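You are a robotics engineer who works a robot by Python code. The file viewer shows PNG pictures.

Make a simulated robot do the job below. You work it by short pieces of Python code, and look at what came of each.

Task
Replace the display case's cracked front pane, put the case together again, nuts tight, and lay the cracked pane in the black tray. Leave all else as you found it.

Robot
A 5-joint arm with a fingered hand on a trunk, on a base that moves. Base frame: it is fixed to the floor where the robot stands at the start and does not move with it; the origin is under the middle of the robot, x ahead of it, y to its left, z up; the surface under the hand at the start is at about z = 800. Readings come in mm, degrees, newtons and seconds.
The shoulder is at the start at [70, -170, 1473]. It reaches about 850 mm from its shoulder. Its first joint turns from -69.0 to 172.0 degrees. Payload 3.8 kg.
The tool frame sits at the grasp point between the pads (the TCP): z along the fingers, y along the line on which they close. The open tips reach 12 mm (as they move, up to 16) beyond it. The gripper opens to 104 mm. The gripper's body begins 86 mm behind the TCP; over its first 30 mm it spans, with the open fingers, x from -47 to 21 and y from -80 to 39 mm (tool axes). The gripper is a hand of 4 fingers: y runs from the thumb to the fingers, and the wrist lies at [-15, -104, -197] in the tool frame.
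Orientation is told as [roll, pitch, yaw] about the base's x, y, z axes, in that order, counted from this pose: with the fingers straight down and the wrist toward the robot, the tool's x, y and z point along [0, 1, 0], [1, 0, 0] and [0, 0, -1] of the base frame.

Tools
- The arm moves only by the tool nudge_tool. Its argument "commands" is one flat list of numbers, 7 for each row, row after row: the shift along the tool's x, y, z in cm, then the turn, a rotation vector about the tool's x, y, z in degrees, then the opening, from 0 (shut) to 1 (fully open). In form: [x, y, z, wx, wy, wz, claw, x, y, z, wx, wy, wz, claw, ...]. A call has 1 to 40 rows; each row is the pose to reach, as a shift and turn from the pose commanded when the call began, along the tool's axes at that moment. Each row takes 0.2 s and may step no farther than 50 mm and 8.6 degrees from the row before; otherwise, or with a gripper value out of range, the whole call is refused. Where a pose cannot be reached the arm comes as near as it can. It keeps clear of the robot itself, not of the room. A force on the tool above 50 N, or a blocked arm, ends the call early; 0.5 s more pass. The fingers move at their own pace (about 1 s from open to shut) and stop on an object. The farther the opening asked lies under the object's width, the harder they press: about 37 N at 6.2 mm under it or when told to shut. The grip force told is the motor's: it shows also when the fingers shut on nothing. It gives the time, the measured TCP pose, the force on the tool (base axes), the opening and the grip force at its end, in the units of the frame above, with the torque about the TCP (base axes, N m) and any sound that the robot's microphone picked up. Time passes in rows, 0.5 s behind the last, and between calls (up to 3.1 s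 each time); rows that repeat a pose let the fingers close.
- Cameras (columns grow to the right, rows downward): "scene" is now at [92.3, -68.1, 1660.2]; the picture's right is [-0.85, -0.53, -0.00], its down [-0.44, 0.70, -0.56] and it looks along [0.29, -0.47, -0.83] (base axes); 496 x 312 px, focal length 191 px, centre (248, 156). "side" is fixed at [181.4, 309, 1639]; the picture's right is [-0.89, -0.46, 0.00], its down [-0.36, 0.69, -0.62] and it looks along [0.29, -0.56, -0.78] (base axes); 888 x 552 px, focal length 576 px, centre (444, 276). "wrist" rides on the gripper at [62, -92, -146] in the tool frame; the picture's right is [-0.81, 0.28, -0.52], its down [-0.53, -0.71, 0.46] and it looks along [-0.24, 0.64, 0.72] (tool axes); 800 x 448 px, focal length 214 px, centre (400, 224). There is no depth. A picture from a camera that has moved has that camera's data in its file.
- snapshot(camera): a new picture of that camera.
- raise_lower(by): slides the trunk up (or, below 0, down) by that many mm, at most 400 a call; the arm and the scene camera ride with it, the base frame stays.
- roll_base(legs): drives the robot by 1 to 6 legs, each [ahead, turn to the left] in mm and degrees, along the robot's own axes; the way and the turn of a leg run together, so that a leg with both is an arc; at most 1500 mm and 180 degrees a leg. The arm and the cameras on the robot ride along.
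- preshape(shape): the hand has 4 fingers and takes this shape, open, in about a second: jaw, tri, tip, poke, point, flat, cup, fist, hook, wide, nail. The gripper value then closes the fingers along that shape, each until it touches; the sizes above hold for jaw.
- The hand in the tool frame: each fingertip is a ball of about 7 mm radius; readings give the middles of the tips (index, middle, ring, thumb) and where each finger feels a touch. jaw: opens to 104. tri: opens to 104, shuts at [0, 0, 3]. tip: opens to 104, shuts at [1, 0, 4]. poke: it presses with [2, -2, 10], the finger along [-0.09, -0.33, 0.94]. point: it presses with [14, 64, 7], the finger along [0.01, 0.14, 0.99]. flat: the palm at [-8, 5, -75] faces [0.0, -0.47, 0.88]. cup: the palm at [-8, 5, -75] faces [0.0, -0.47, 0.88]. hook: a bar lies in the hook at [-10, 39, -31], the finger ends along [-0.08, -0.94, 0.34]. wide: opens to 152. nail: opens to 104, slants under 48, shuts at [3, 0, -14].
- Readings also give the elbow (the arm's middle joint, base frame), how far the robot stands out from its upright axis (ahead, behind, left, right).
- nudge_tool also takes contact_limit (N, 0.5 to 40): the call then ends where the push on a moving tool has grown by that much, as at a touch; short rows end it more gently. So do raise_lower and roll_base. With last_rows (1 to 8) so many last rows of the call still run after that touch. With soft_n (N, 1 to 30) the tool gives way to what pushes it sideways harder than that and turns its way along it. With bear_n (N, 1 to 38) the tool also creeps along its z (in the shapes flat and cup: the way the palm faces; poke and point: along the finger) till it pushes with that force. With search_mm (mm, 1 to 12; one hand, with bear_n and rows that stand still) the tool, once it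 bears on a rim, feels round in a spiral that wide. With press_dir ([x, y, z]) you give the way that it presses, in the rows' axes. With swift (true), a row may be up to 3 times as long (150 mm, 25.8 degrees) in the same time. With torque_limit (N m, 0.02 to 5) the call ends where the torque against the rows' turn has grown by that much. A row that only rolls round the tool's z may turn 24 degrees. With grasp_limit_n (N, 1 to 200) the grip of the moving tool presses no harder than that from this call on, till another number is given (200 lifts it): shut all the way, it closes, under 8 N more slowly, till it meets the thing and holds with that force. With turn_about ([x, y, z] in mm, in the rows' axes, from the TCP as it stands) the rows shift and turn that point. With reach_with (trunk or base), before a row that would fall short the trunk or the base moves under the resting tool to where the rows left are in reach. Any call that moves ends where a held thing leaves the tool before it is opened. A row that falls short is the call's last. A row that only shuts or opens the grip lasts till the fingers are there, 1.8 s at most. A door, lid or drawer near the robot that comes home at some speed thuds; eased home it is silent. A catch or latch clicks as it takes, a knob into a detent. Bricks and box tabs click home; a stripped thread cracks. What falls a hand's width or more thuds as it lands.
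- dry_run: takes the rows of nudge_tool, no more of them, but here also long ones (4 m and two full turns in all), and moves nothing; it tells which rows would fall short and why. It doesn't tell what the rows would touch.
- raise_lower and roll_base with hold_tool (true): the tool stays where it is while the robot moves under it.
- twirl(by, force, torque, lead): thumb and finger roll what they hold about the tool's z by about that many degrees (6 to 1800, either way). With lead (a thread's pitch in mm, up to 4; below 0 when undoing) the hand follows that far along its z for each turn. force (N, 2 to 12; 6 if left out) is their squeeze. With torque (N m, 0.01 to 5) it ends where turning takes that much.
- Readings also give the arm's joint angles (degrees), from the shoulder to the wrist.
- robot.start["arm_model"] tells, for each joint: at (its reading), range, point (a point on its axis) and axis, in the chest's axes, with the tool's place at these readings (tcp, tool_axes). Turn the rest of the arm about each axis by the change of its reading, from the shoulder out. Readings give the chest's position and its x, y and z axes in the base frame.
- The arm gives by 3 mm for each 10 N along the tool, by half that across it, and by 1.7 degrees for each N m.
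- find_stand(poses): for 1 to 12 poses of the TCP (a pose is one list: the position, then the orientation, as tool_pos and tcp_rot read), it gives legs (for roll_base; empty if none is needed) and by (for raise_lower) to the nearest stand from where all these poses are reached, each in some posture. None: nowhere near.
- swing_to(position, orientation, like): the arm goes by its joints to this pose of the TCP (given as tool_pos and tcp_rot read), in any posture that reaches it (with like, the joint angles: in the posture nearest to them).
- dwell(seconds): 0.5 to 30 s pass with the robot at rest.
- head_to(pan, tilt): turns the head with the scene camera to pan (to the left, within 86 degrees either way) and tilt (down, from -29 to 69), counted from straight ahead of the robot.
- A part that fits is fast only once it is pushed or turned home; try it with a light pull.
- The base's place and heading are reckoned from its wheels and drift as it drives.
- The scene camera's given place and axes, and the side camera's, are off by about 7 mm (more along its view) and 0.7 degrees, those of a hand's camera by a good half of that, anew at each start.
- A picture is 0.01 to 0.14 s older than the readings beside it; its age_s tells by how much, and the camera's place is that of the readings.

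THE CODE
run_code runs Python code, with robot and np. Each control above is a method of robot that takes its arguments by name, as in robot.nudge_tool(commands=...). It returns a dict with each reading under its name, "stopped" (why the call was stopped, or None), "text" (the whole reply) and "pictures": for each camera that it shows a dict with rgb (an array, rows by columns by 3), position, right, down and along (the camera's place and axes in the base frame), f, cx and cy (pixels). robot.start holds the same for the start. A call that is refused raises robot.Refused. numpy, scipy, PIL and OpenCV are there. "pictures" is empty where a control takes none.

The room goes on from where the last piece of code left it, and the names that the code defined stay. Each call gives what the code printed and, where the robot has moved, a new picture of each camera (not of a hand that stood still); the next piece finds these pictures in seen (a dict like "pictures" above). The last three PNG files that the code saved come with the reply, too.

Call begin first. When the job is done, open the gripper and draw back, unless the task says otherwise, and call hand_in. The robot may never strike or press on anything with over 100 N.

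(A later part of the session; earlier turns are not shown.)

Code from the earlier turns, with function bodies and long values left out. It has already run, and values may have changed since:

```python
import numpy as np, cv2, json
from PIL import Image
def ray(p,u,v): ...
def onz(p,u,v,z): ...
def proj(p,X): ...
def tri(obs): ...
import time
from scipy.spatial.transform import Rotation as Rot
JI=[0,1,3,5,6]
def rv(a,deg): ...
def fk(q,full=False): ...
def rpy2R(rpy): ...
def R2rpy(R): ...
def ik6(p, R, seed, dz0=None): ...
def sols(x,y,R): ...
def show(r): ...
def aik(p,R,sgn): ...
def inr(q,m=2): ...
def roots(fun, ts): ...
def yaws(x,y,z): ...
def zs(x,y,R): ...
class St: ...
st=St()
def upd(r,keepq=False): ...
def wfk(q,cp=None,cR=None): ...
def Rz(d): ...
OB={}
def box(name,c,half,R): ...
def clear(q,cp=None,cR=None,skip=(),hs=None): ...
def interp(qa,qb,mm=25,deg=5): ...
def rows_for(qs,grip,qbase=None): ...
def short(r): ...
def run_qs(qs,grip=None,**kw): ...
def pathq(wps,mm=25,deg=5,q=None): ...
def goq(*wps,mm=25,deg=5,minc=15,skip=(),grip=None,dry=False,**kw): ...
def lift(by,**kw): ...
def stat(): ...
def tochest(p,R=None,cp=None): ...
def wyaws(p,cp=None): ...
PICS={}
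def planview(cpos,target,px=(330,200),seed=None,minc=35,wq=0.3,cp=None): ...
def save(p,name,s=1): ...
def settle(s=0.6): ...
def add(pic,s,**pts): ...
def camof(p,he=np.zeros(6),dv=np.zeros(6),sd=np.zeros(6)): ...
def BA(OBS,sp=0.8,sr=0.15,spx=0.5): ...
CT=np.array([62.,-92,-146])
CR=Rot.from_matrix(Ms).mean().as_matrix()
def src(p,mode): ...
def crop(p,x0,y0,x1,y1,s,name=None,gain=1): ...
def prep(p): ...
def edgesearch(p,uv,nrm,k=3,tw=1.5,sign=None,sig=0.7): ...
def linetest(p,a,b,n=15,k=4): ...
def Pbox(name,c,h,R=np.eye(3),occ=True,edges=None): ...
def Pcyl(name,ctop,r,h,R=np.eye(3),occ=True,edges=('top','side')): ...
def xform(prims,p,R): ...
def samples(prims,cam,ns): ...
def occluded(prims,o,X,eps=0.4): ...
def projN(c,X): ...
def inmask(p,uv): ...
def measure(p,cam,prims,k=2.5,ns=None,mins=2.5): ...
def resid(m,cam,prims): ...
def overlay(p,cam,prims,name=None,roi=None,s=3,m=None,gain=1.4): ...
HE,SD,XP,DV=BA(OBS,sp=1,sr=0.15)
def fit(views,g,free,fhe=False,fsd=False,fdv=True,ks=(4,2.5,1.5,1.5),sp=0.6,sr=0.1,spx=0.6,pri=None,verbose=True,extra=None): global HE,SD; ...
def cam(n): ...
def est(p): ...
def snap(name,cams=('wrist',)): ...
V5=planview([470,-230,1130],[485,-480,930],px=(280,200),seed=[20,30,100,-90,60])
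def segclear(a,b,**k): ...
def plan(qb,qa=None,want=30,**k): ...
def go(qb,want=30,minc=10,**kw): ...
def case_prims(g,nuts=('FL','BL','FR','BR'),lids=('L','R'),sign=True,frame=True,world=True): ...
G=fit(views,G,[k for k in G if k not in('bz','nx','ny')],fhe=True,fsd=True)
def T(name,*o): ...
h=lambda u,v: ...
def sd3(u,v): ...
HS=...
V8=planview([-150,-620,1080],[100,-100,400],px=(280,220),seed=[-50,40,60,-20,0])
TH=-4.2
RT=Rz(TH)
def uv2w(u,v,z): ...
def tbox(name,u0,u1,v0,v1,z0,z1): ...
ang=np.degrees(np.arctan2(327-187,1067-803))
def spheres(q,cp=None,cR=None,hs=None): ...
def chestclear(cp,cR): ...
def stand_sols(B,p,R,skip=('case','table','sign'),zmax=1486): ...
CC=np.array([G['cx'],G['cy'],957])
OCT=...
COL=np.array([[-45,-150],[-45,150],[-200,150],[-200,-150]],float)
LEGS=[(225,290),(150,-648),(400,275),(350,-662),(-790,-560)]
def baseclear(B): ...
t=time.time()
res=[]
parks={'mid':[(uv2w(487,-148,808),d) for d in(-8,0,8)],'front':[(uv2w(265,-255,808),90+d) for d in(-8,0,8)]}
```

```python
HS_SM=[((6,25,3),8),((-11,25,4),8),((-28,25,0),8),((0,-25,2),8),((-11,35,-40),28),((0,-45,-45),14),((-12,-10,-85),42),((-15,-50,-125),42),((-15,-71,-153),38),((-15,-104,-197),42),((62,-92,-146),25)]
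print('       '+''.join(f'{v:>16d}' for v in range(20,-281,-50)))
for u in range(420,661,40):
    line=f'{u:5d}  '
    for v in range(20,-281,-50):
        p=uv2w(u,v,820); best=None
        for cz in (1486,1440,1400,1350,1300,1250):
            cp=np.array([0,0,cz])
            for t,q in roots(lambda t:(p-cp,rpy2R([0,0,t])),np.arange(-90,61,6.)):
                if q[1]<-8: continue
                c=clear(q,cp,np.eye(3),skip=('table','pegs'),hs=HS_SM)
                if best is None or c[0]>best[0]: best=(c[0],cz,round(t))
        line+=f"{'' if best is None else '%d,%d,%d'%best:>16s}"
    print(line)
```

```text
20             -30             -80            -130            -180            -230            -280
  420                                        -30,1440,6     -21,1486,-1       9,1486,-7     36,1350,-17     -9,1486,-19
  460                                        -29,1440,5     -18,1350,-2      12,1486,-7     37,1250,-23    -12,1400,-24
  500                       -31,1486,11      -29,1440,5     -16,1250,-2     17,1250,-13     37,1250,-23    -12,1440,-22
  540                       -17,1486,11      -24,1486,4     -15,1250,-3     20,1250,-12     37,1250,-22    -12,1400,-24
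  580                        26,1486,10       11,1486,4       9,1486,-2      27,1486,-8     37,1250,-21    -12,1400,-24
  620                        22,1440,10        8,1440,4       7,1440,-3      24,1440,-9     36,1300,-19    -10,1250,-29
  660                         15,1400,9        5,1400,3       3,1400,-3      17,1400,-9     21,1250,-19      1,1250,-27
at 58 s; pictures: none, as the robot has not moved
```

```python
def grip(g,n=1,**kw):
    st.grip=g; r=robot.nudge_tool(commands=[0,0,0,0,0,0,float(g)]*n,**kw); upd(r,True); return r
def shape(s):
    r=robot.preshape(shape=s); upd(r,True); st.grip=1.0; return r
def resync(a=0.6): st.q=st.q+a*(st.qm-st.q)
go(V8); resync(1)
qv=wyaws([450,-250,1120])[0][1]; print(qv)
go(np.array([-40,75,95,-10,60.])); resync(); go(V5); resync(); go(qv); settle(); resync(); stat()
ims=[]
for s in ('jaw','tri','tip'):
    shape(s)
    for g in (0.45,0.25,0.05):
        r=grip(g); print(s,g,r['width'],r['fingertips'],r['grasp_force'])
        p=snap(f'{s}{g}',('wrist','side'))
        if g<0.3: ims.append(np.hstack([crop(p,350,170,500,320,3,None,1.8),crop(PICS[f'{s}{g}_side'],390,70,540,220,3,None,1.5)]))
Image.fromarray(np.vstack([np.hstack(ims[i:i+2]) for i in (0,2,4)])).save('a.png')
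print(r['text'])
```

```text
[  2.3  16.4 128.2 -96.9  27.8]
!! None ["out of reach, approached as far as the arm can: row 14 (row 14: the arm can't take that pose from this posture; short by 20.0 mm and 1.0 degrees)"]
t 73.9 pos [ 449.  -249.2 1116.9] rot [0.3, -0.1, -23.5] F [0.2, 0.0, 0.0] M [-0.03, -0.01, 0.01] w 103.9 gf 0.1 | cmd [ 449.6 -250.  1117.5] [  0.1  -0.1 -23.5] dq [-0.3 -0.  -0.1  0.4  0.1] chest [   0.6   -0.4 1486.4] ['mean force: [-0.21, -0.24, -0.23]']
jaw 0.45 47.5 [[6.6, 29.3, 3.5], [-11.0, 30.8, 4.3], [-27.2, 31.6, -0.1], [-0.4, -31.4, 3.1]] 0.1
jaw 0.25 25.2 [[6.1, 19.1, 3.7], [-11.0, 20.3, 4.1], [-27.0, 20.9, -0.1], [0.3, -16.3, 1.8]] 0.1
jaw 0.05 5.5 [[6.2, 9.9, 4.1], [-10.6, 9.1, 3.4], [-27.0, 11.3, 1.2], [0.2, -10.5, 2.3]] 0.1
tri 0.45 41.3 [[8.1, 26.7, 4.6], [-9.0, 27.1, 2.7], [-25.4, -7.0, -55.9], [-0.1, -25.9, 1.8]] 0.0
tri 0.25 24.6 [[8.8, 19.2, 4.4], [-8.9, 19.5, 4.2], [-25.3, -7.1, -55.2], [0.0, -18.9, 3.2]] 0.0
tri 0.05 5.7 [[9.5, 9.2, 3.3], [-9.4, 9.8, 3.8], [-24.8, -6.6, -55.4], [0.5, -10.3, 3.6]] 0.1
tip 0.45 44.0 [[0.3, 30.3, 3.9], [-8.8, -4.0, -47.0], [-25.2, -6.7, -53.9], [0.4, -30.6, 3.8]] 0.2
tip 0.25 19.3 [[1.9, 6.1, -0.6], [-9.4, -3.9, -50.3], [-24.5, -7.1, -58.0], [0.6, -5.1, -1.2]] 0.1
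tip 0.05 6.4 [[2.5, 7.7, 4.2], [-9.2, -3.7, -47.2], [-24.8, -7.1, -56.5], [-0.5, -7.6, 1.9]] 0.0
time_s: 88.9
tool_pos: [449.1, -249.2, 1117.0]
tcp_rot: [0.3, -0.1, -23.5]
contact_force: [-0.9, -0.3, -0.7]
mean force: [-0.34, 0.08, 0.03]
moment: [-0.03, 0.03, 0.03]
width: 6.4
grasp_force: 0.0
shape: tip
fingertips: [[2.5, 7.7, 4.2], [-9.2, -3.7, -47.2], [-24.8, -7.1, -56.5], [-0.5, -7.6, 1.9]]
joint angles: [1.6, 16.3, 0.0, 127.9, 0.0, -95.8, 28.1]
elbow: [107.7, -266.1, 1161.0]
joints allow a turn about the tool's z of: [0.0, 0.0]
trunk travel left (down, up): [-939.0, 1.0]
robot x, y, heading: [0.7, 1.0, -0.0]
stands out: [492.0, 272.0, 309.0, 326.0]
chest position: [0.6, -0.3, 1486.4]
chest axes: [[1.0, 0.0, 0.0], [0.0, 1.0, 0.0002], [0.0, -0.0002, 1.0]]
head pan, tilt: [-35.0, 54.9]
at 89 s; pictures: scene, wrist, side, a.png
```

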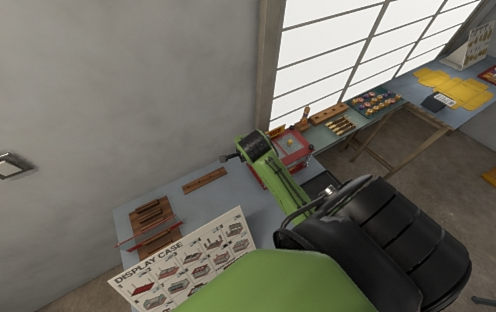

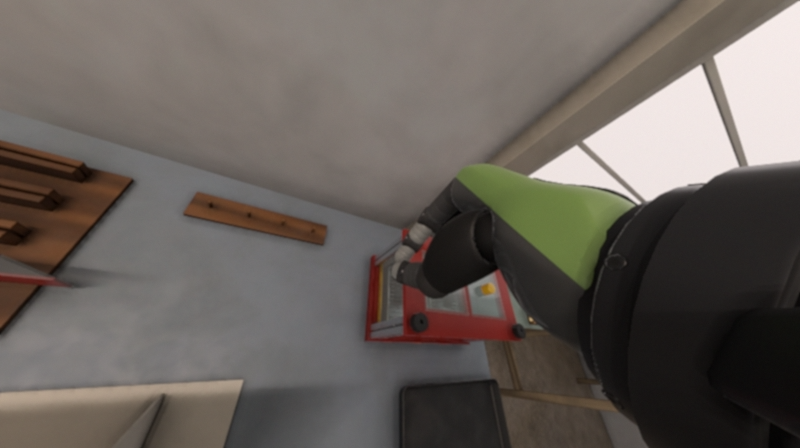

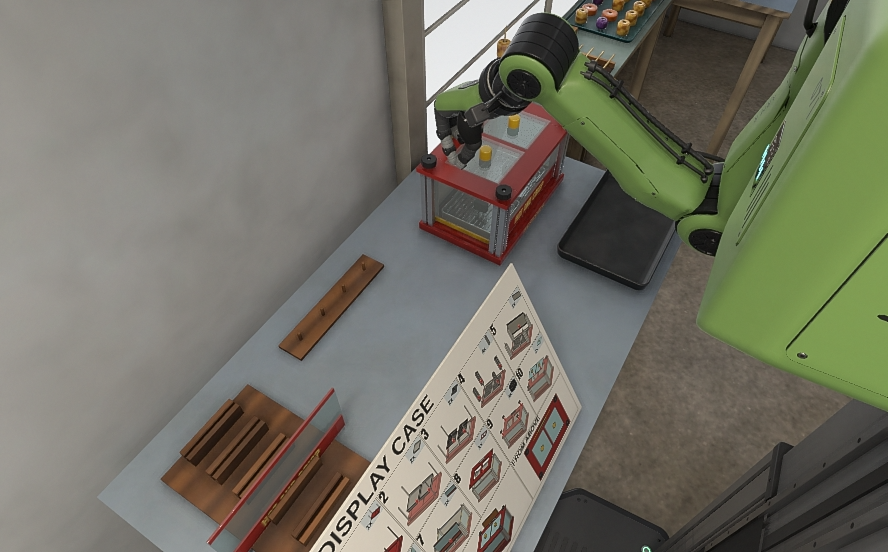

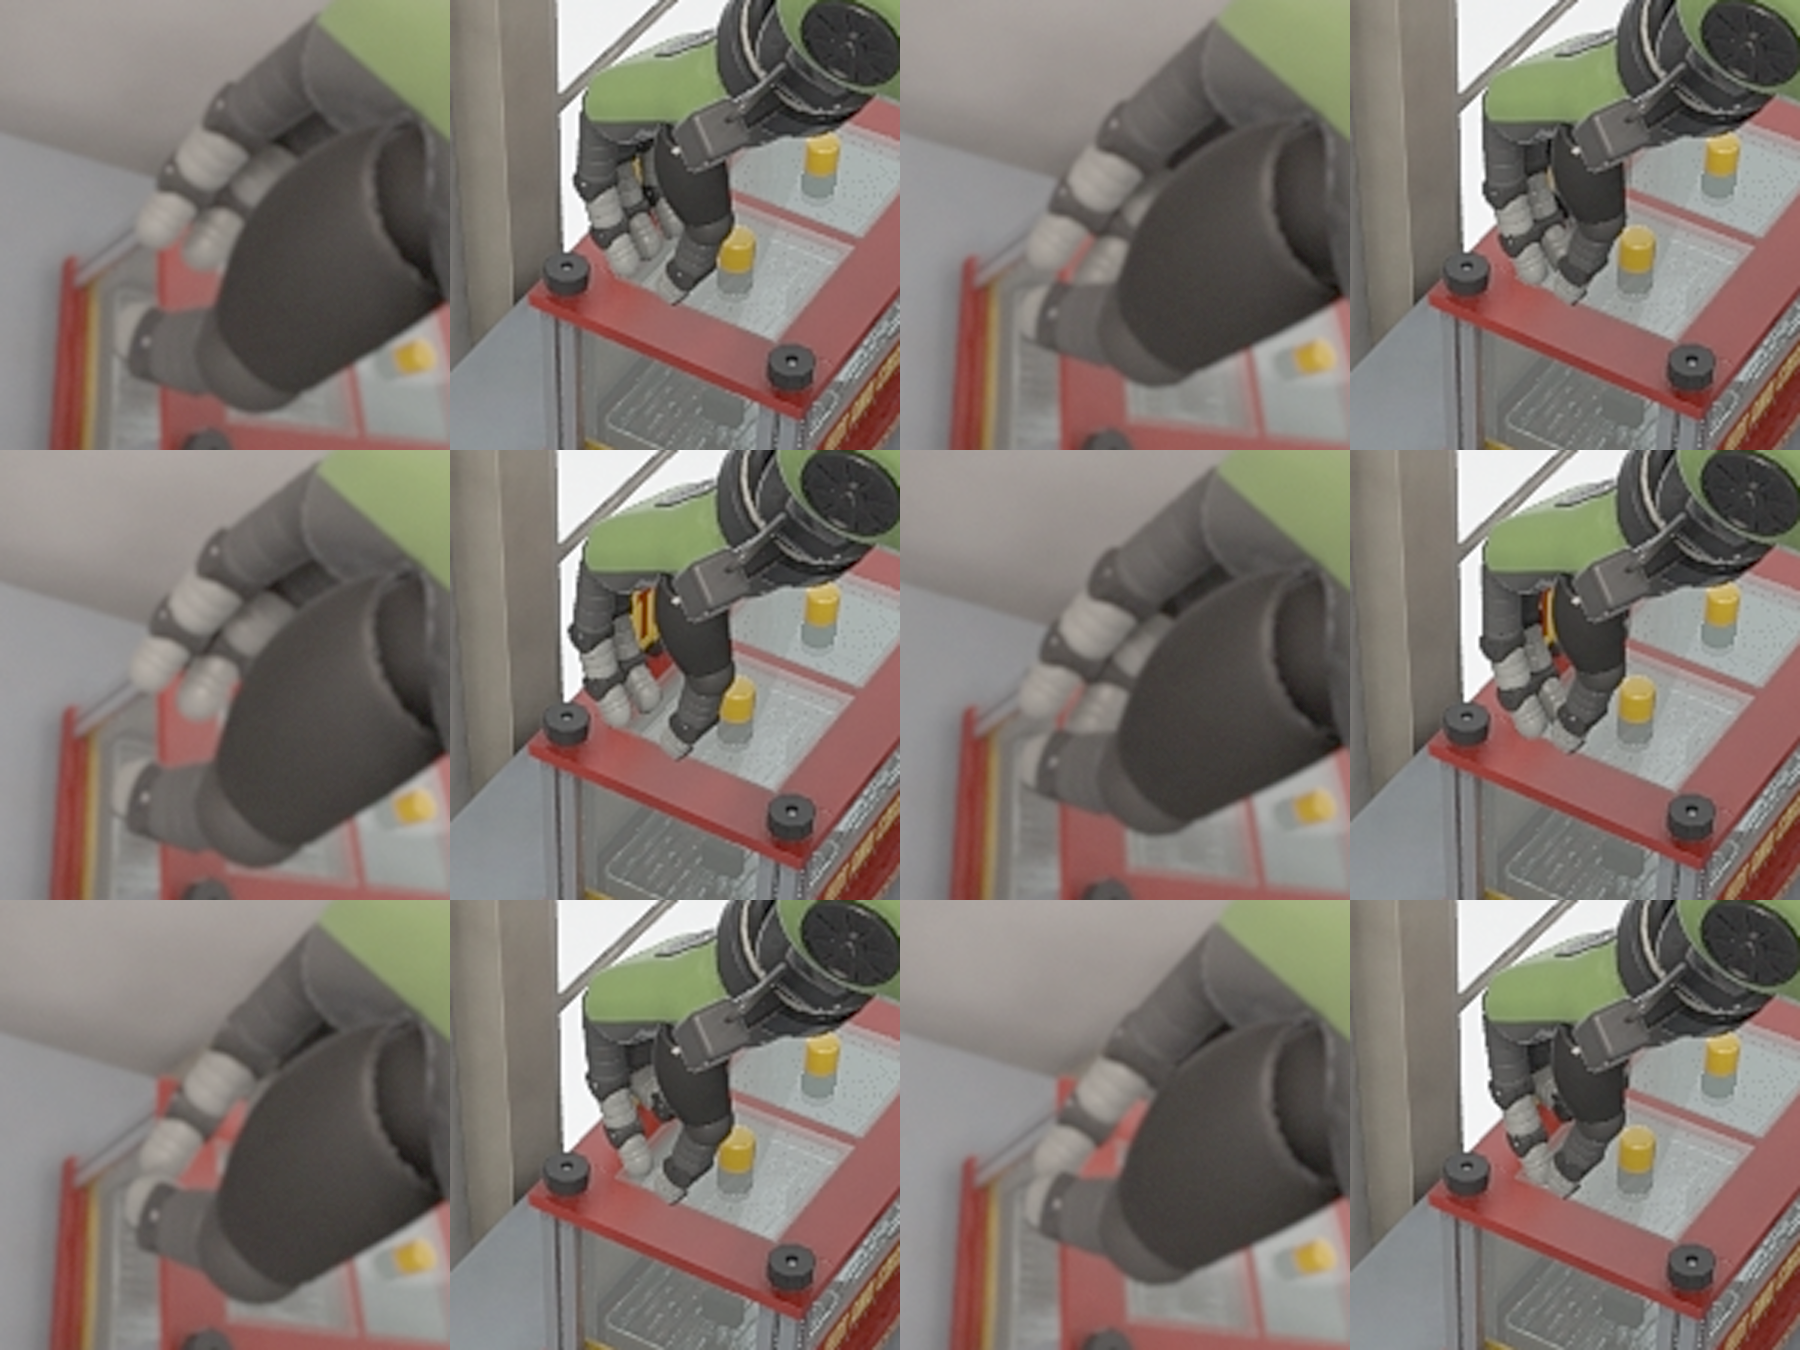

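```python
class Halt(Exception): pass
def goq(*wps,mm=25,deg=5,minc=15,skip=(),grip=None,dry=False,ok=False,**kw):
    qs=pathq(wps,mm,deg)
    c=min(clear(q,skip=skip) for q in qs)
    if dry: print('rows',len(qs),'clear',c); return qs
    if c[0]<minc: raise Halt(f'clearance {c}')
    r=run_qs(qs,grip,**kw)
    if not ok and (r['stopped'] or 'out of reach' in r['text']): raise Halt('move ended early')
    return r
for g in (0.45,0.25,0.45,0.25):
    r=grip(g); print(g,r['time_s'],r['width'],r['fingertips'][0],r['fingertips'][3],r['grasp_force'])
    r=settle(1); print('   ',r['width'],r['fingertips'][0],r['fingertips'][3],r['grasp_force'])
r=robot.nudge_tool(commands=sum([[0,0,0,0,0,0,g] for g in (0.3,0.35,0.4,0.45,0.45)],[])); upd(r,True); print(r['time_s'],r['width'],r['fingertips'])
r=robot.nudge_tool(commands=sum([[0,0,0,0,0,0,g] for g in (0.4,0.35,0.3,0.25)],[])); upd(r,True); print(r['time_s'],r['width'],r['fingertips'])
shape('tri'); r=grip(0.45); r=settle(1); print(r['width'],r['fingertips'])
```

```text
0.45 89.8 43.4 [1.0, 30.0, 3.8] [0.1, -30.7, 3.3] 0.0
    43.3 [1.0, 30.0, 3.8] [0.1, -30.7, 3.3] 0.1
0.25 92.0 24.9 [0.7, 14.6, 2.7] [0.9, -15.5, 2.3] 0.0
    26.2 [-0.5, 18.9, 4.2] [0.0, -21.1, 3.5] 0.1
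0.45 93.8 46.8 [0.0, 29.9, 3.9] [0.3, -31.1, 3.2] 0.0
    47.0 [0.0, 29.9, 3.9] [0.3, -31.1, 3.2] 0.1
0.25 96.0 23.2 [1.3, 18.3, 4.4] [0.2, -19.2, 2.2] 0.2
    26.6 [0.3, 18.6, 3.9] [0.7, -21.0, 2.8] 0.0
99.0 46.7 [[-0.3, 29.8, 4.5], [-8.9, -4.9, -46.9], [-25.0, -6.6, -55.3], [0.3, -31.4, 2.5]]
100.8 26.7 [[0.4, 20.1, 3.9], [-8.9, -4.9, -46.9], [-25.3, -7.2, -54.6], [-0.1, -20.7, 3.3]]
45.8 [[9.5, 30.0, 4.4], [-9.5, 30.2, 3.9], [-25.3, -7.2, -54.6], [-1.5, -32.5, 3.2]]
at 104 s; pictures: scene, wrist, side
```

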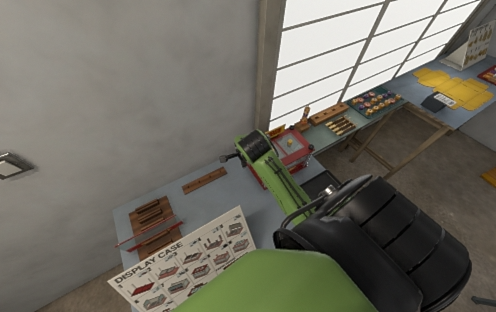

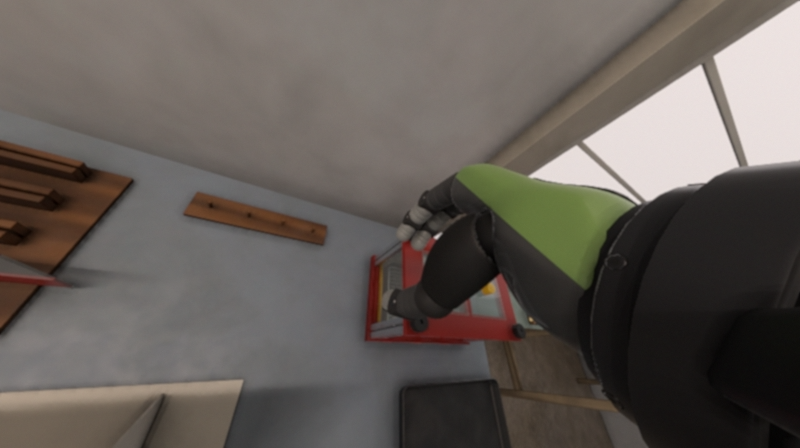

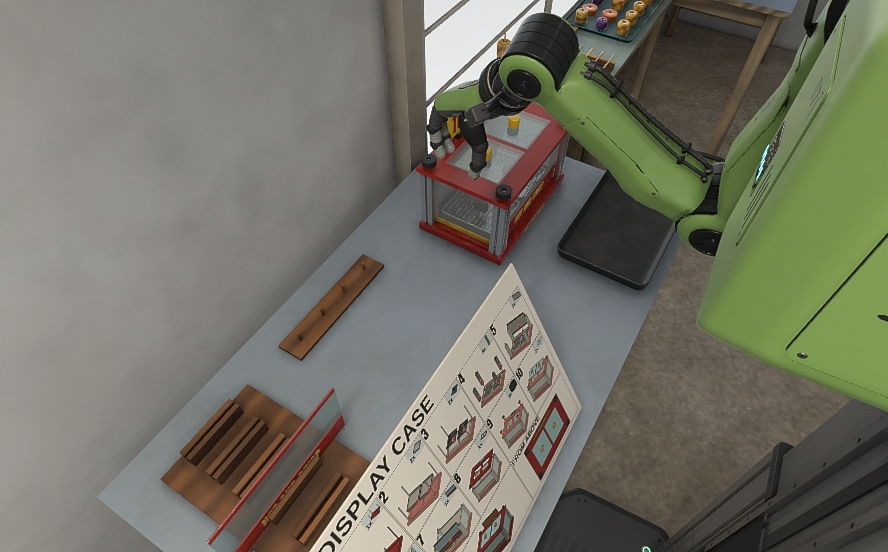

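```python
st.cz=1486.6; st.B=np.array([0.,0,0])
def setchest(): st.cp=np.array([st.B[0],st.B[1],st.cz]); st.cR=Rz(st.B[2])
def upd(r,keepq=False):
    st.r=r; st.cpm=np.array(r['chest position']); st.cRm=np.array(r['chest axes']).T
    st.qm=np.array([r['joint angles'][i] for i in JI])
    if not keepq or st.q is None: st.q=st.qm.copy()
    st.p=np.array(r['tool_pos']); st.R=rpy2R(r['tcp_rot']); setchest()
    return r
upd(st.r,True)
def lift(by,**kw):
    by=float(min(by,1486.7-st.cz))
    r=robot.raise_lower(by=by,**kw)
    ct=1472.6+15-r['trunk travel left (down, up)'][1]
    st.cz+=by
    if r['stopped'] or abs(ct-st.cz)>0.75: st.cz=ct
    upd(r,keepq=True)
    if r['stopped']: print('!! lift:',r['stopped'])
    return r
def where():
    p=snap('now'); return p['tpe'],p['tRe']
def stat(tag=''):
    r=st.r; p,R=wfk(st.q)
    print(tag,'t',r['time_s'],'pos',st.p,'rot',r['tcp_rot'],'F',r.get('mean force',r['contact_force']),'M',r['moment'],'w',r['width'],'gf',r['grasp_force'],'| cmd',p,R2rpy(R),'dq',st.qm-st.q,'cz %.1f/%.1f'%(st.cz,st.cpm[2]),[s for s in short(r) if 'mean' not in s])
def near(sol,qh): 
    if not sol: raise Halt('no solution')
    return min(sol,key=lambda o:np.abs(o[1]-qh).sum())
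def sol_yaw(p,cz,qh,tilt=None):
    cp=np.array([st.B[0],st.B[1],cz]); tilt=np.eye(3) if tilt is None else tilt
    return near(roots(lambda t:tochest(p,tilt@rpy2R([0,0,t]),cp),np.arange(-180,181,4.)),np.array(qh))
def sol_cz(p,R,qh):
    rel,Rr=tochest([p[0],p[1],0],R,np.array([st.B[0],st.B[1],0])); z,q=near(zs(rel[0],rel[1],Rr),np.array(qh)); return p[2]-z,q
def moveto(p,R,base_on_meas=False,**kw):
    """small exact 6-dof move: arm on its surface, trunk for the rest; up first, down last"""
    cz,q=sol_cz(p,R,st.q); d=cz-st.cz
    if cz>1487: raise Halt(f'trunk too high {cz}')
    if d>0.25: lift(d)
    if np.abs(q-st.q).max()>0.01: goq(q,minc=-1e3,mm=15,deg=3,**kw)
    if d<-0.25: lift(d,**{k:v for k,v in kw.items() if k=='contact_limit'})
def rerr(Ra,Rb): return np.degrees(Rot.from_matrix(Ra@Rb.T).as_rotvec())
def caseW(x,y,z,g=None):
    g=g or G; return np.array([g['cx'],g['cy'],0])+Rz(g['yaw'])@np.array([x,y,z],float)
HS_TRI=[((9,30,4),8),((-9,30,4),8),((0,-31,3),9),((-11,40,-40),28),((0,-45,-45),16),((-12,-10,-85),42),((-15,-50,-125),42),((-15,-71,-153),38),((-15,-104,-197),42),((62,-92,-146),25)]
st.hs=HS_TRI
kL=caseW(0,G['ly'],978); print(kL)
yaw,q=sol_yaw(kL,1425,[10,30,90,-80,60]); Rk=rpy2R([0,0,yaw]); tgt=kL-Rk@[0,1.3,0]
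cz,q=sol_cz(tgt,Rk,q); print(yaw,cz,q,clear(q))
go(q); settle(); stat()
lift(-36); settle(); stat(); p=snap('kL',('wrist','side')); print(where()[0]-tgt,rerr(where()[1],Rk))
overlay(p,cam('kL_wrist'),case_prims(G),'a.png',(200,100,520,400),4)
```

```text
[ 489.7 -442.7  978. ]
-60.92033499107113 1423.7460428641934 [  8.5  32.3  93.2 -83.4  61.3] (41.1, 'sign', 'hand0')
 t 107.8 pos [ 488.7 -443.7 1042.4] rot [0.1, -0.1, -61.1] F [0.3, -0.22, 0.16] M [0.01, 0.01, -0.02] w 45.8 gf 0.1 | cmd [ 489.1 -441.7 1041. ] [ -0.   -0.  -60.9] dq [ 0.1  0.1  0.1 -0.1  0. ] cz 1486.6/1486.4 []
 t 109.5 pos [ 489.3 -443.2 1005.7] rot [0.2, 0.0, -61.1] F [0.12, -0.21, -0.17] M [0.03, -0.01, 0.01] w 45.8 gf 0.2 | cmd [ 489.1 -441.7 1005. ] [ -0.   -0.  -60.9] dq [ 0.1  0.  -0.2  0.3  0. ] cz 1450.6/1451.6 []
[ 0.6 -2.4 27.9] [-0.  -0.1 -0.1]
at 110 s; pictures: scene, wrist, side, a.png
```

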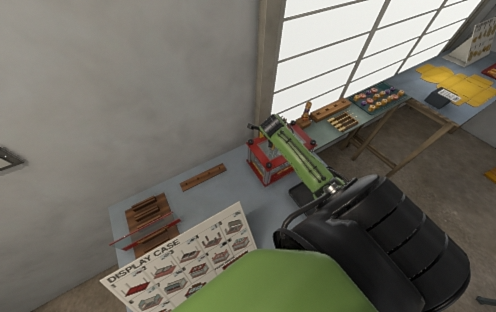

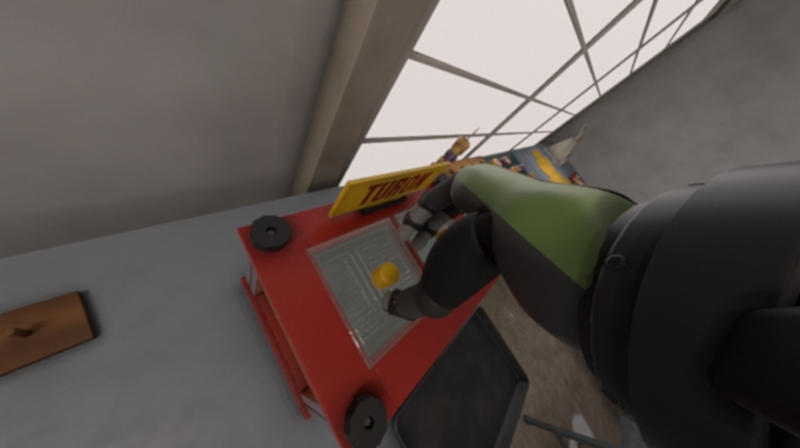

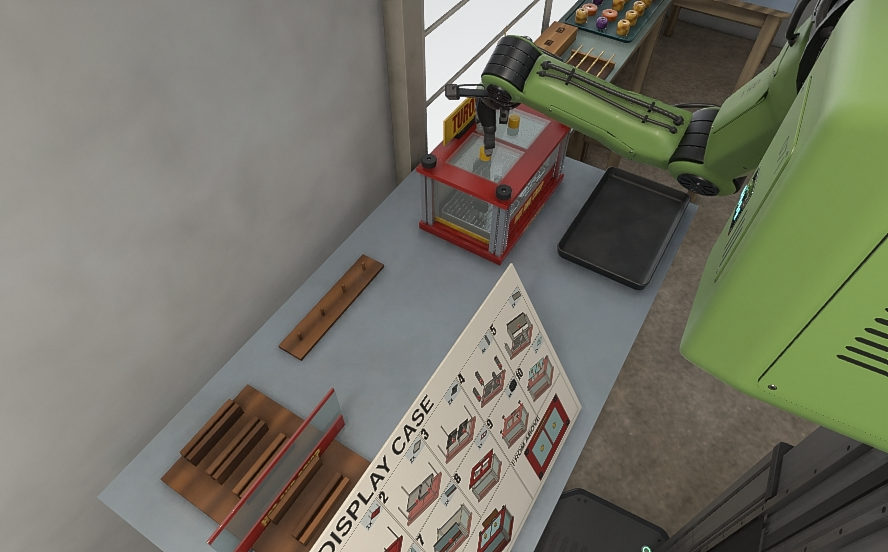

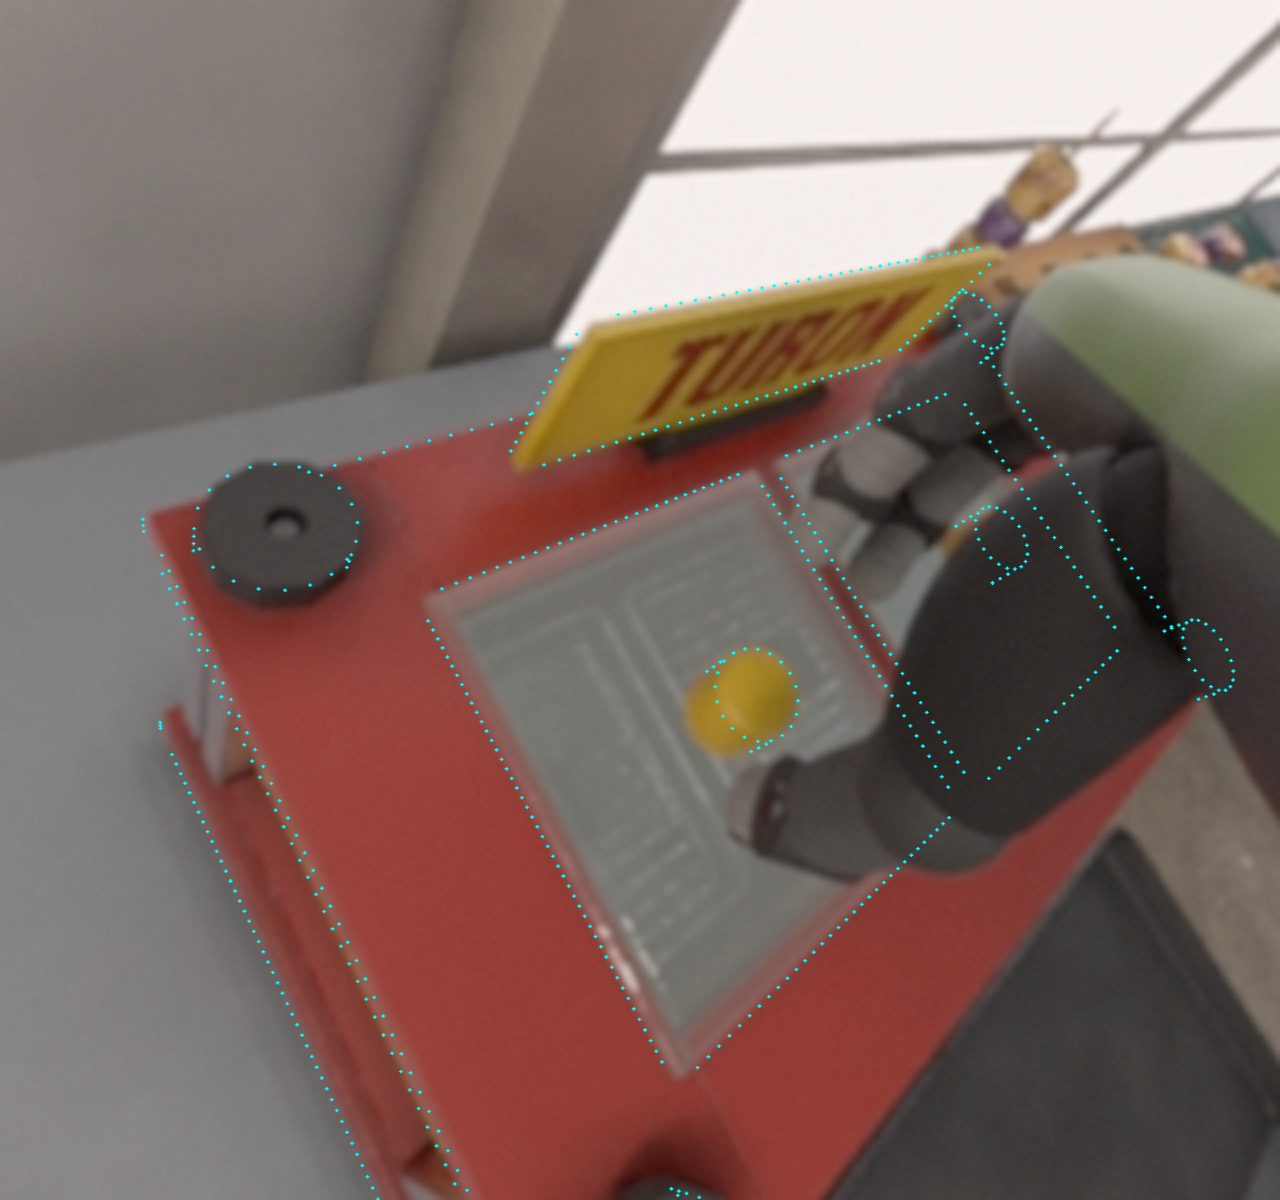

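```python
def toolcam(): 
    M=CR@Rot.from_rotvec(np.radians(HE[3:])).as_matrix()
    return dict(position=CT+HE[:3],right=M[:,0],down=M[:,1],along=M[:,2],f=213.5,cx=400,cy=224)
MASK_BODY=[(448,182),(458,166),(490,160),(640,192),(720,168),(800,155),(800,448),(625,448),(575,365),(500,285),(445,322),(415,312),(413,275),(425,245),(445,225)]
def handmask(tips):
    tc=toolcam(); out=[MASK_BODY]; th=np.arange(8)*np.pi/4; circ=np.c_[np.cos(th),np.sin(th)]
    for i,t in enumerate(tips):
        t=np.array(t); u=proj(tc,t)
        if i<3: pts=[u+circ*11,proj(tc,t+[0,12,-22])+circ*14,np.array([455,195])+circ*16]
        else: pts=[u+circ*12,proj(tc,t+[0,-12,-12])+circ*18,np.array([440,295])+circ*24]
        out.append(cv2.convexHull(np.vstack(pts).astype(np.float32))[:,0,:].tolist())
    return out
def look(name,cams=('wrist','side')):
    p=snap(name,cams); p['mask']=handmask(p['tips']); return p
def toolpose(n):
    p=PICS[n]; dv=DV.get(n,np.zeros(6)); return p['tpe']+dv[:3],Rot.from_rotvec(np.radians(dv[3:])).as_matrix()@p['tRe']
def vis(name,prims,ks=(4,2.5,1.5),verbose=True,sp=0.8,sr=0.1):
    look(name); n=name+'_wrist'
    fit({n:lambda g:prims},{},[],ks=ks,sp=sp,sr=sr,verbose=verbose); return toolpose(n)
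def correct(dp,dr=np.zeros(3),**kw):
    p,R=wfk(st.q); moveto(p+dp,Rot.from_rotvec(np.radians(dr)).as_matrix()@R,**kw)
pv,Rv=vis('kL',case_prims(G)); print(pv-tgt,rerr(Rv,Rk))
correct((tgt-pv)*[1,1,0]); settle()
pv,Rv=vis('kL',case_prims(G)); print(pv-tgt,rerr(Rv,Rk))
lift(tgt[2]-pv[2],contact_limit=4); settle(); stat()
pv,Rv=vis('kL1',case_prims(G)); print(pv-tgt,rerr(Rv,Rk))
def gripto(g,n=4,**kw):
    gs=np.linspace(st.grip,g,n+1)[1:]; st.grip=g
    r=robot.nudge_tool(commands=sum([[0,0,0,0,0,0,float(x)] for x in gs],[]),**kw); upd(r,True); return r
gripto(0.3,2); r=grip(0,grasp_limit_n=14); settle(); stat(); print(r['text'])
look('kL2'); crop(PICS['kL2_wrist'],280,170,480,370,5,'a.png',1.5)
```

```text
kL_wrist 239 / 255 med 0.40 [0.18, 0.79, 0.45, 0.11, 0.07, 0.1]
[ 0.8 -1.6 28.4] [ 0.1 -0.   0. ]

   kL_wrist 232 / 258 med 0.35 [0.69, -0.75, 0.3, 0.09, 0.06, 0.14]
[-0.4 -0.6 28.2] [-0.  0. -0.]
 t 114.4 pos [ 488.  -442.4  977.6] rot [0.0, -0.1, -61.1] F [-0.05, 0.01, -0.07] M [-0.02, 0.02, 0.0] w 45.8 gf 0.1 | cmd [ 488.3 -440.2  976.8] [ -0.   -0.  -60.9] dq [-0.   0.  -0.4  0.4  0.1] cz 1420.4/1423.5 []

   kL1_wrist 226 / 248 med 0.33 [0.23, 0.06, 0.89, 0.01, 0.11, 0.15]
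[-0.3 -0.7  0.7] [-0.   0.1 -0. ]
 t 117.2 pos [ 489.1 -441.6  978.4] rot [0.1, 0.0, -61.1] F [-0.18, 0.44, -0.27] M [-0.01, 0.0, 0.01] w 14.8 gf 12.2 | cmd [ 488.3 -440.2  976.8] [ -0.   -0.  -60.9] dq [-0.   0.  -0.5  0.5  0. ] cz 1420.4/1423.5 ['touch: [[6.8, 9.9, 4.5], [-6.3, 9.8, 3.9], -, [0.0, -8.7, 3.0]]']
time_s: 116.6
tool_pos: [489.2, -441.6, 978.3]
tcp_rot: [0.1, 0.0, -61.1]
contact_force: [0.3, 0.2, -0.9]
mean force: [0.28, -0.34, 0.25]
moment: [0.05, -0.03, -0.02]
width: 14.9
grasp_force: 9.8
shape: tri
fingertips: [[9.2, 14.0, 4.6], [-8.6, 14.5, 4.2], [-25.0, -7.4, -57.3], [-0.1, -14.7, 3.2]]
touch: [[7.9, 10.9, 3.8], [-4.8, 10.4, 4.3], -, [0.3, -8.4, 2.5]]
joint angles: [8.4, 32.3, 0.0, 93.4, 0.0, -83.4, 61.4]
elbow: [141.5, -351.1, 1144.6]
joints allow a turn about the tool's z of: [0.0, 0.0]
trunk travel left (down, up): [-873.0, 67.0]
robot x, y, heading: [0.7, 1.0, -0.0]
stands out: [528.0, 272.0, 309.0, 497.0]
chest position: [0.4, -0.0, 1423.5]
chest axes: [[1.0, 0.0, -0.0002], [0.0, 1.0, 0.0003], [0.0002, -0.0003, 1.0]]
head pan, tilt: [-35.0, 54.9]
at 117 s; pictures: scene, wrist, side, a.png
```

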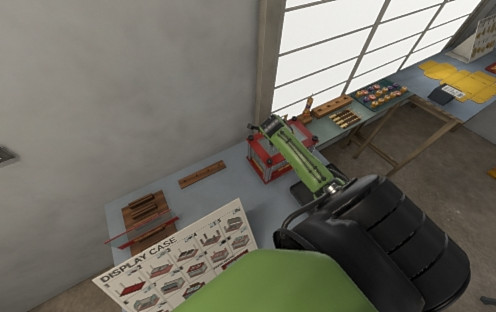

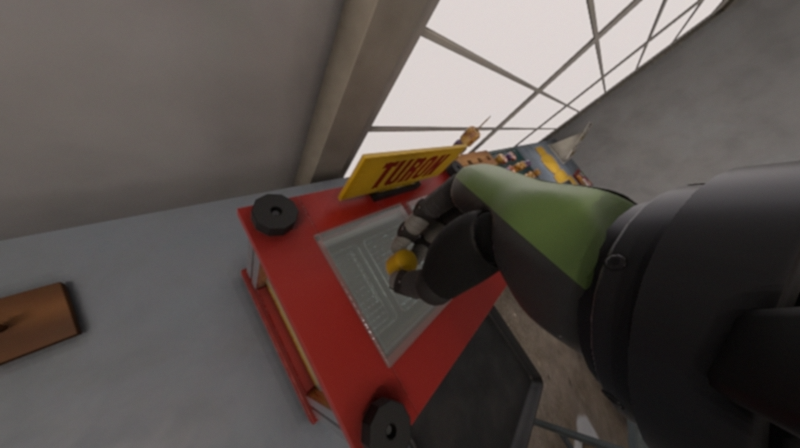

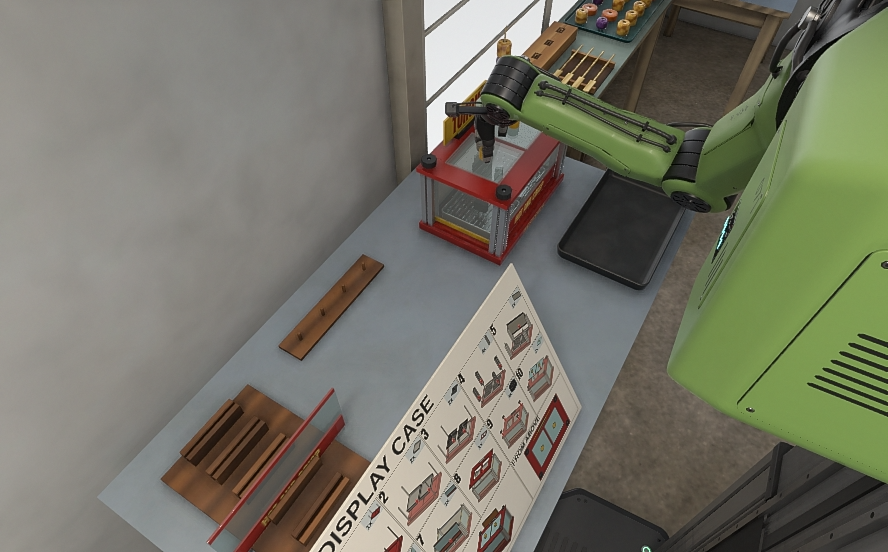

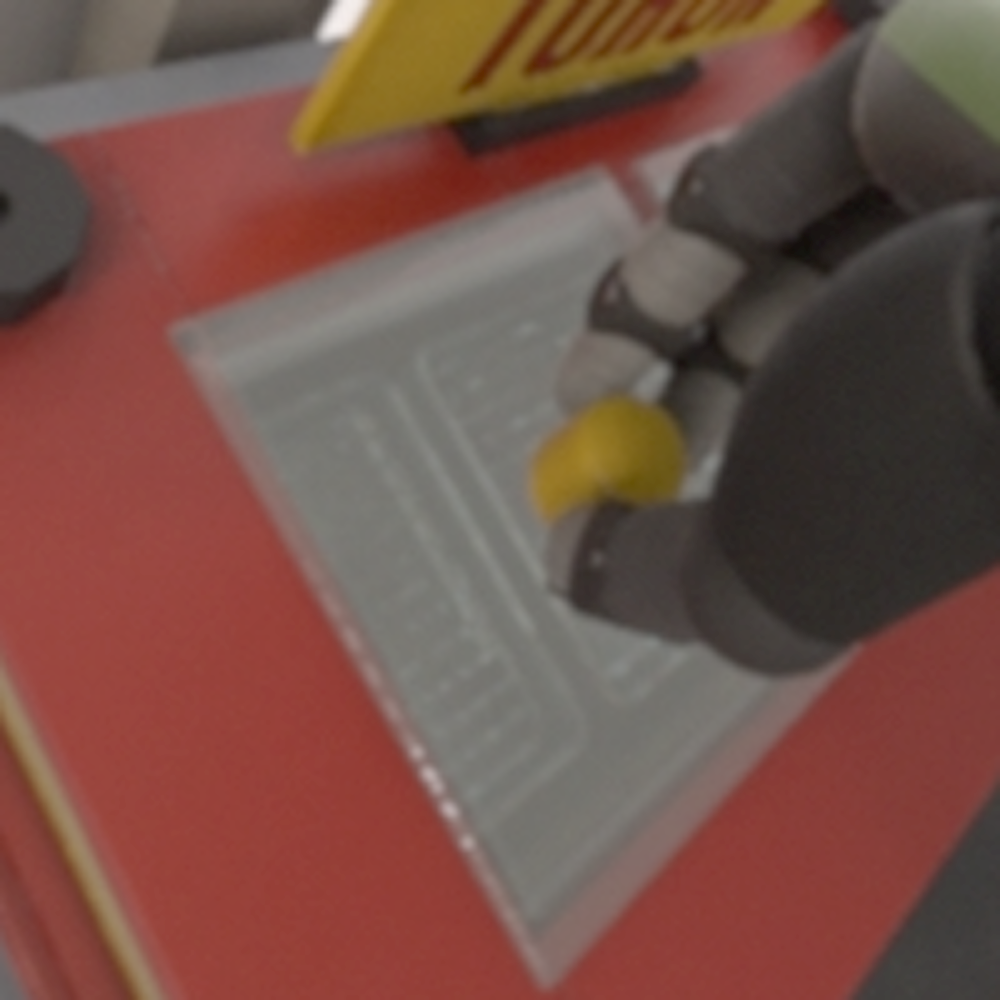

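```python
REC={}
REC['lidL_grasp']=dict(q=st.q.copy(),cz=st.cz,pose=vis('kL2',case_prims(G)))
lift(15,contact_limit=6); settle(); stat(); look('kL3')
lift(51); settle(1); stat(); look('kL4')
crop(PICS['kL4_wrist'],200,150,520,448,4,'a.png',1.5); crop(PICS['kL4_side'],400,60,600,260,5,'b.png',1.3)
```

```text
kL2_wrist 206 / 231 med 0.41 [-0.19, -0.16, 0.06, -0.03, 0.11, 0.14]
 t 119.3 pos [ 488.3 -441.6  992.7] rot [0.0, -0.1, -61.1] F [-0.06, -0.09, -0.57] M [0.0, -0.02, 0.0] w 12.8 gf 14.5 | cmd [ 488.3 -440.2  991.8] [ -0.   -0.  -60.9] dq [ 0.1  0.1  0.1 -0.2  0. ] cz 1435.4/1435.6 ['touch: [[6.7, 9.6, 3.6], [-5.8, 10.2, 4.1], -, [0.6, -8.8, 2.9]]']
 t 121.5 pos [ 487.6 -441.4 1043.9] rot [0.0, -0.1, -61.1] F [0.08, -0.01, -1.15] M [-0.01, 0.0, -0.01] w 13.2 gf 13.7 | cmd [ 488.3 -440.2 1042.8] [ -0.   -0.  -60.9] dq [ 0.1  0.1 -0.1 -0.1  0. ] cz 1486.4/1487.1 ['touch: [[7.3, 10.0, 3.7], [-5.6, 10.9, 4.9], -, [0.2, -8.9, 3.4]]']
at 122 s; pictures: scene, wrist, side, a.png, b.png
```

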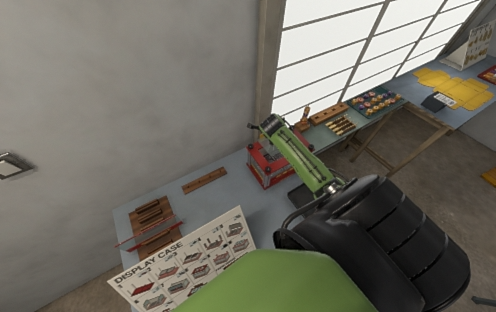

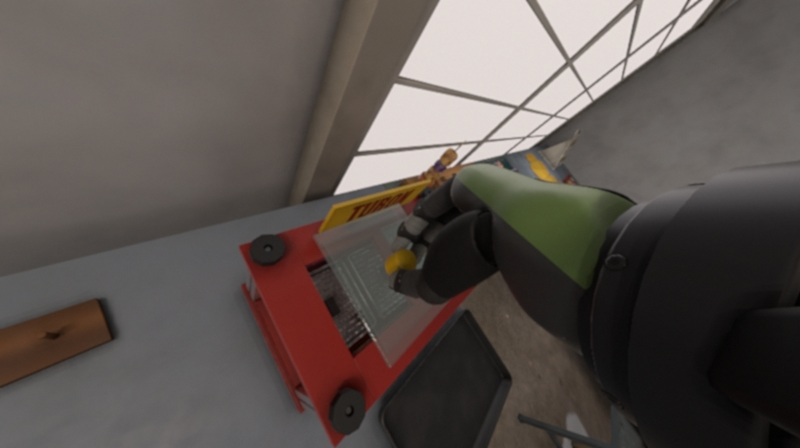

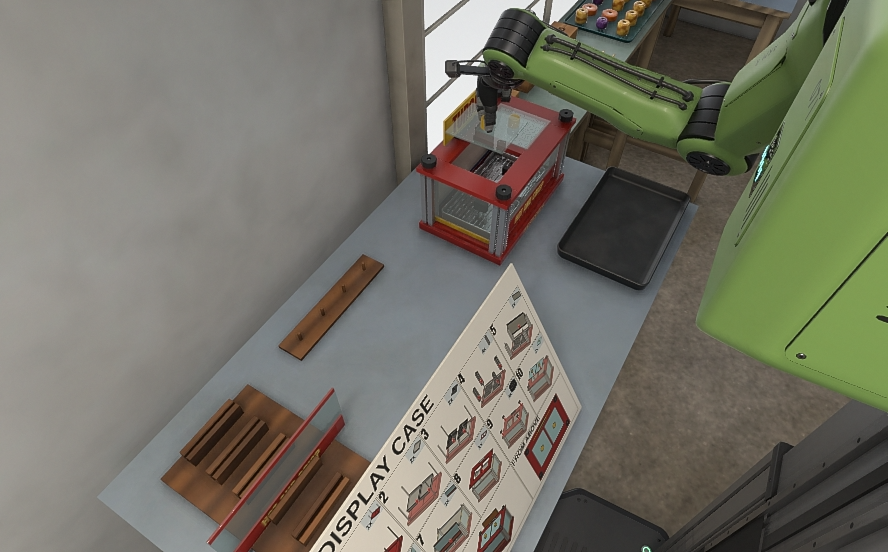

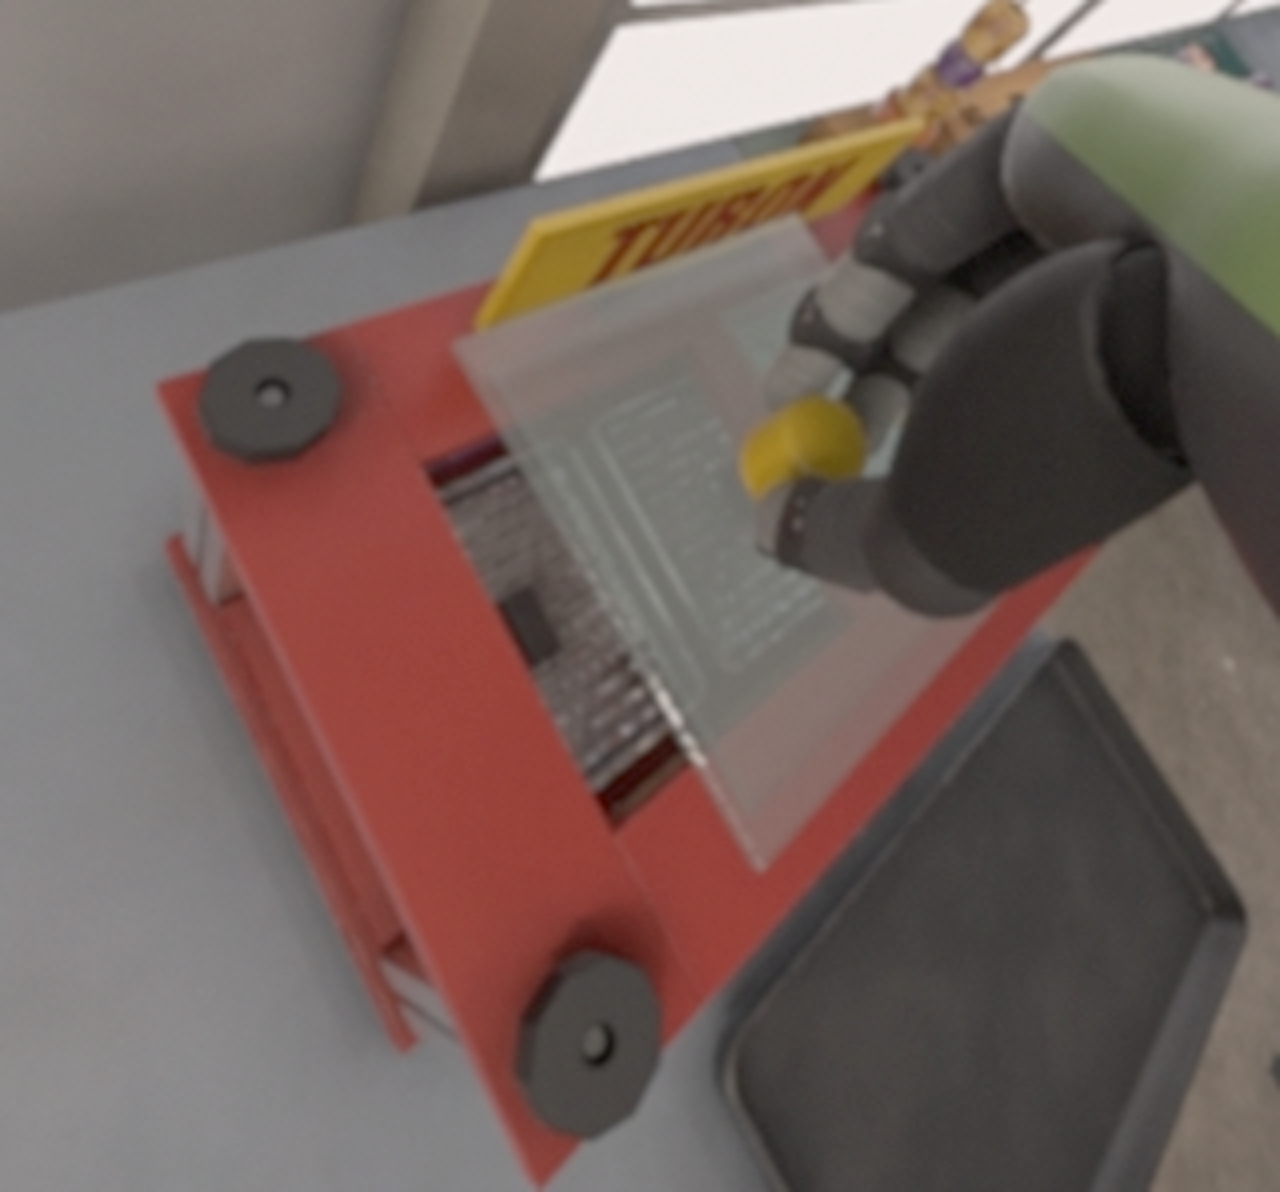

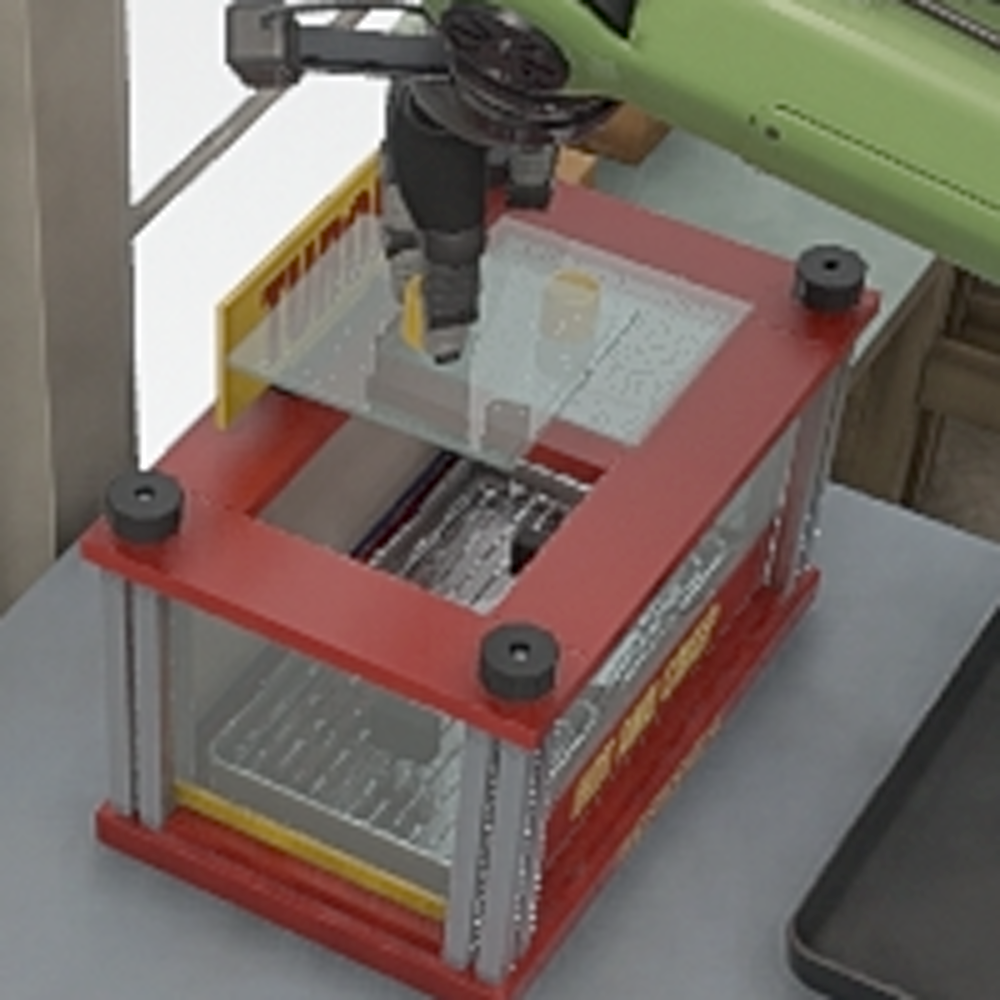

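```python
for n,u,v in [('v8_wrist',696/2,450/2),('v8_wrist',796/2,467/2),('v8_wrist',862/2,690/2),('v8_wrist',757/2,755/2),('v3_side',557,246),('v3_side',643,286),('v3_side',691,192),('v3_side',610,166)]:
    X=onz(cam(n),u,v,822); print(n,X,RT.T@X)
TR=dict(u=272,v=-548,yaw=-4.2,hu=90,hv=148,z=822)
def tray_prims(t): return [Pbox('tray',uv2w(t['u'],t['v'],t['z']-.01),[t['hu'],t['hv'],.01],Rz(t['yaw']),occ=False,edges=('FT','BT','LT','RT'))]
ims=[overlay(PICS[n],cam(n),tray_prims(TR),None,roi,3) for n,roi in [('v3_side',(540,150,720,310)),('v8_wrist',(300,220,480,380)),('kL4_wrist',(360,288,540,448))]]
Image.fromarray(np.hstack(ims)).save('a.png')
```

```text
v8_wrist [ 146.2 -414.4  822. ] [ 176.2 -402.6  822. ]
v8_wrist [ 324.4 -418.4  822. ] [ 354.2 -393.5  822. ]
v8_wrist [ 304.  -692.8  822. ] [ 353.9 -668.6  822. ]
v8_wrist [ 127.5 -681.8  822. ] [ 177.1 -670.6  822. ]
v3_side [ 324.8 -430.7  822. ] [ 355.5 -405.8  822. ]
v3_side [ 153.7 -412.7  822. ] [ 183.5 -400.3  822. ]
v3_side [ 133.6 -699.5  822. ] [ 184.5 -687.8  822. ]
v3_side [ 306.2 -699.7  822. ] [ 356.7 -675.4  822. ]
at 122 s; pictures: a.png
```

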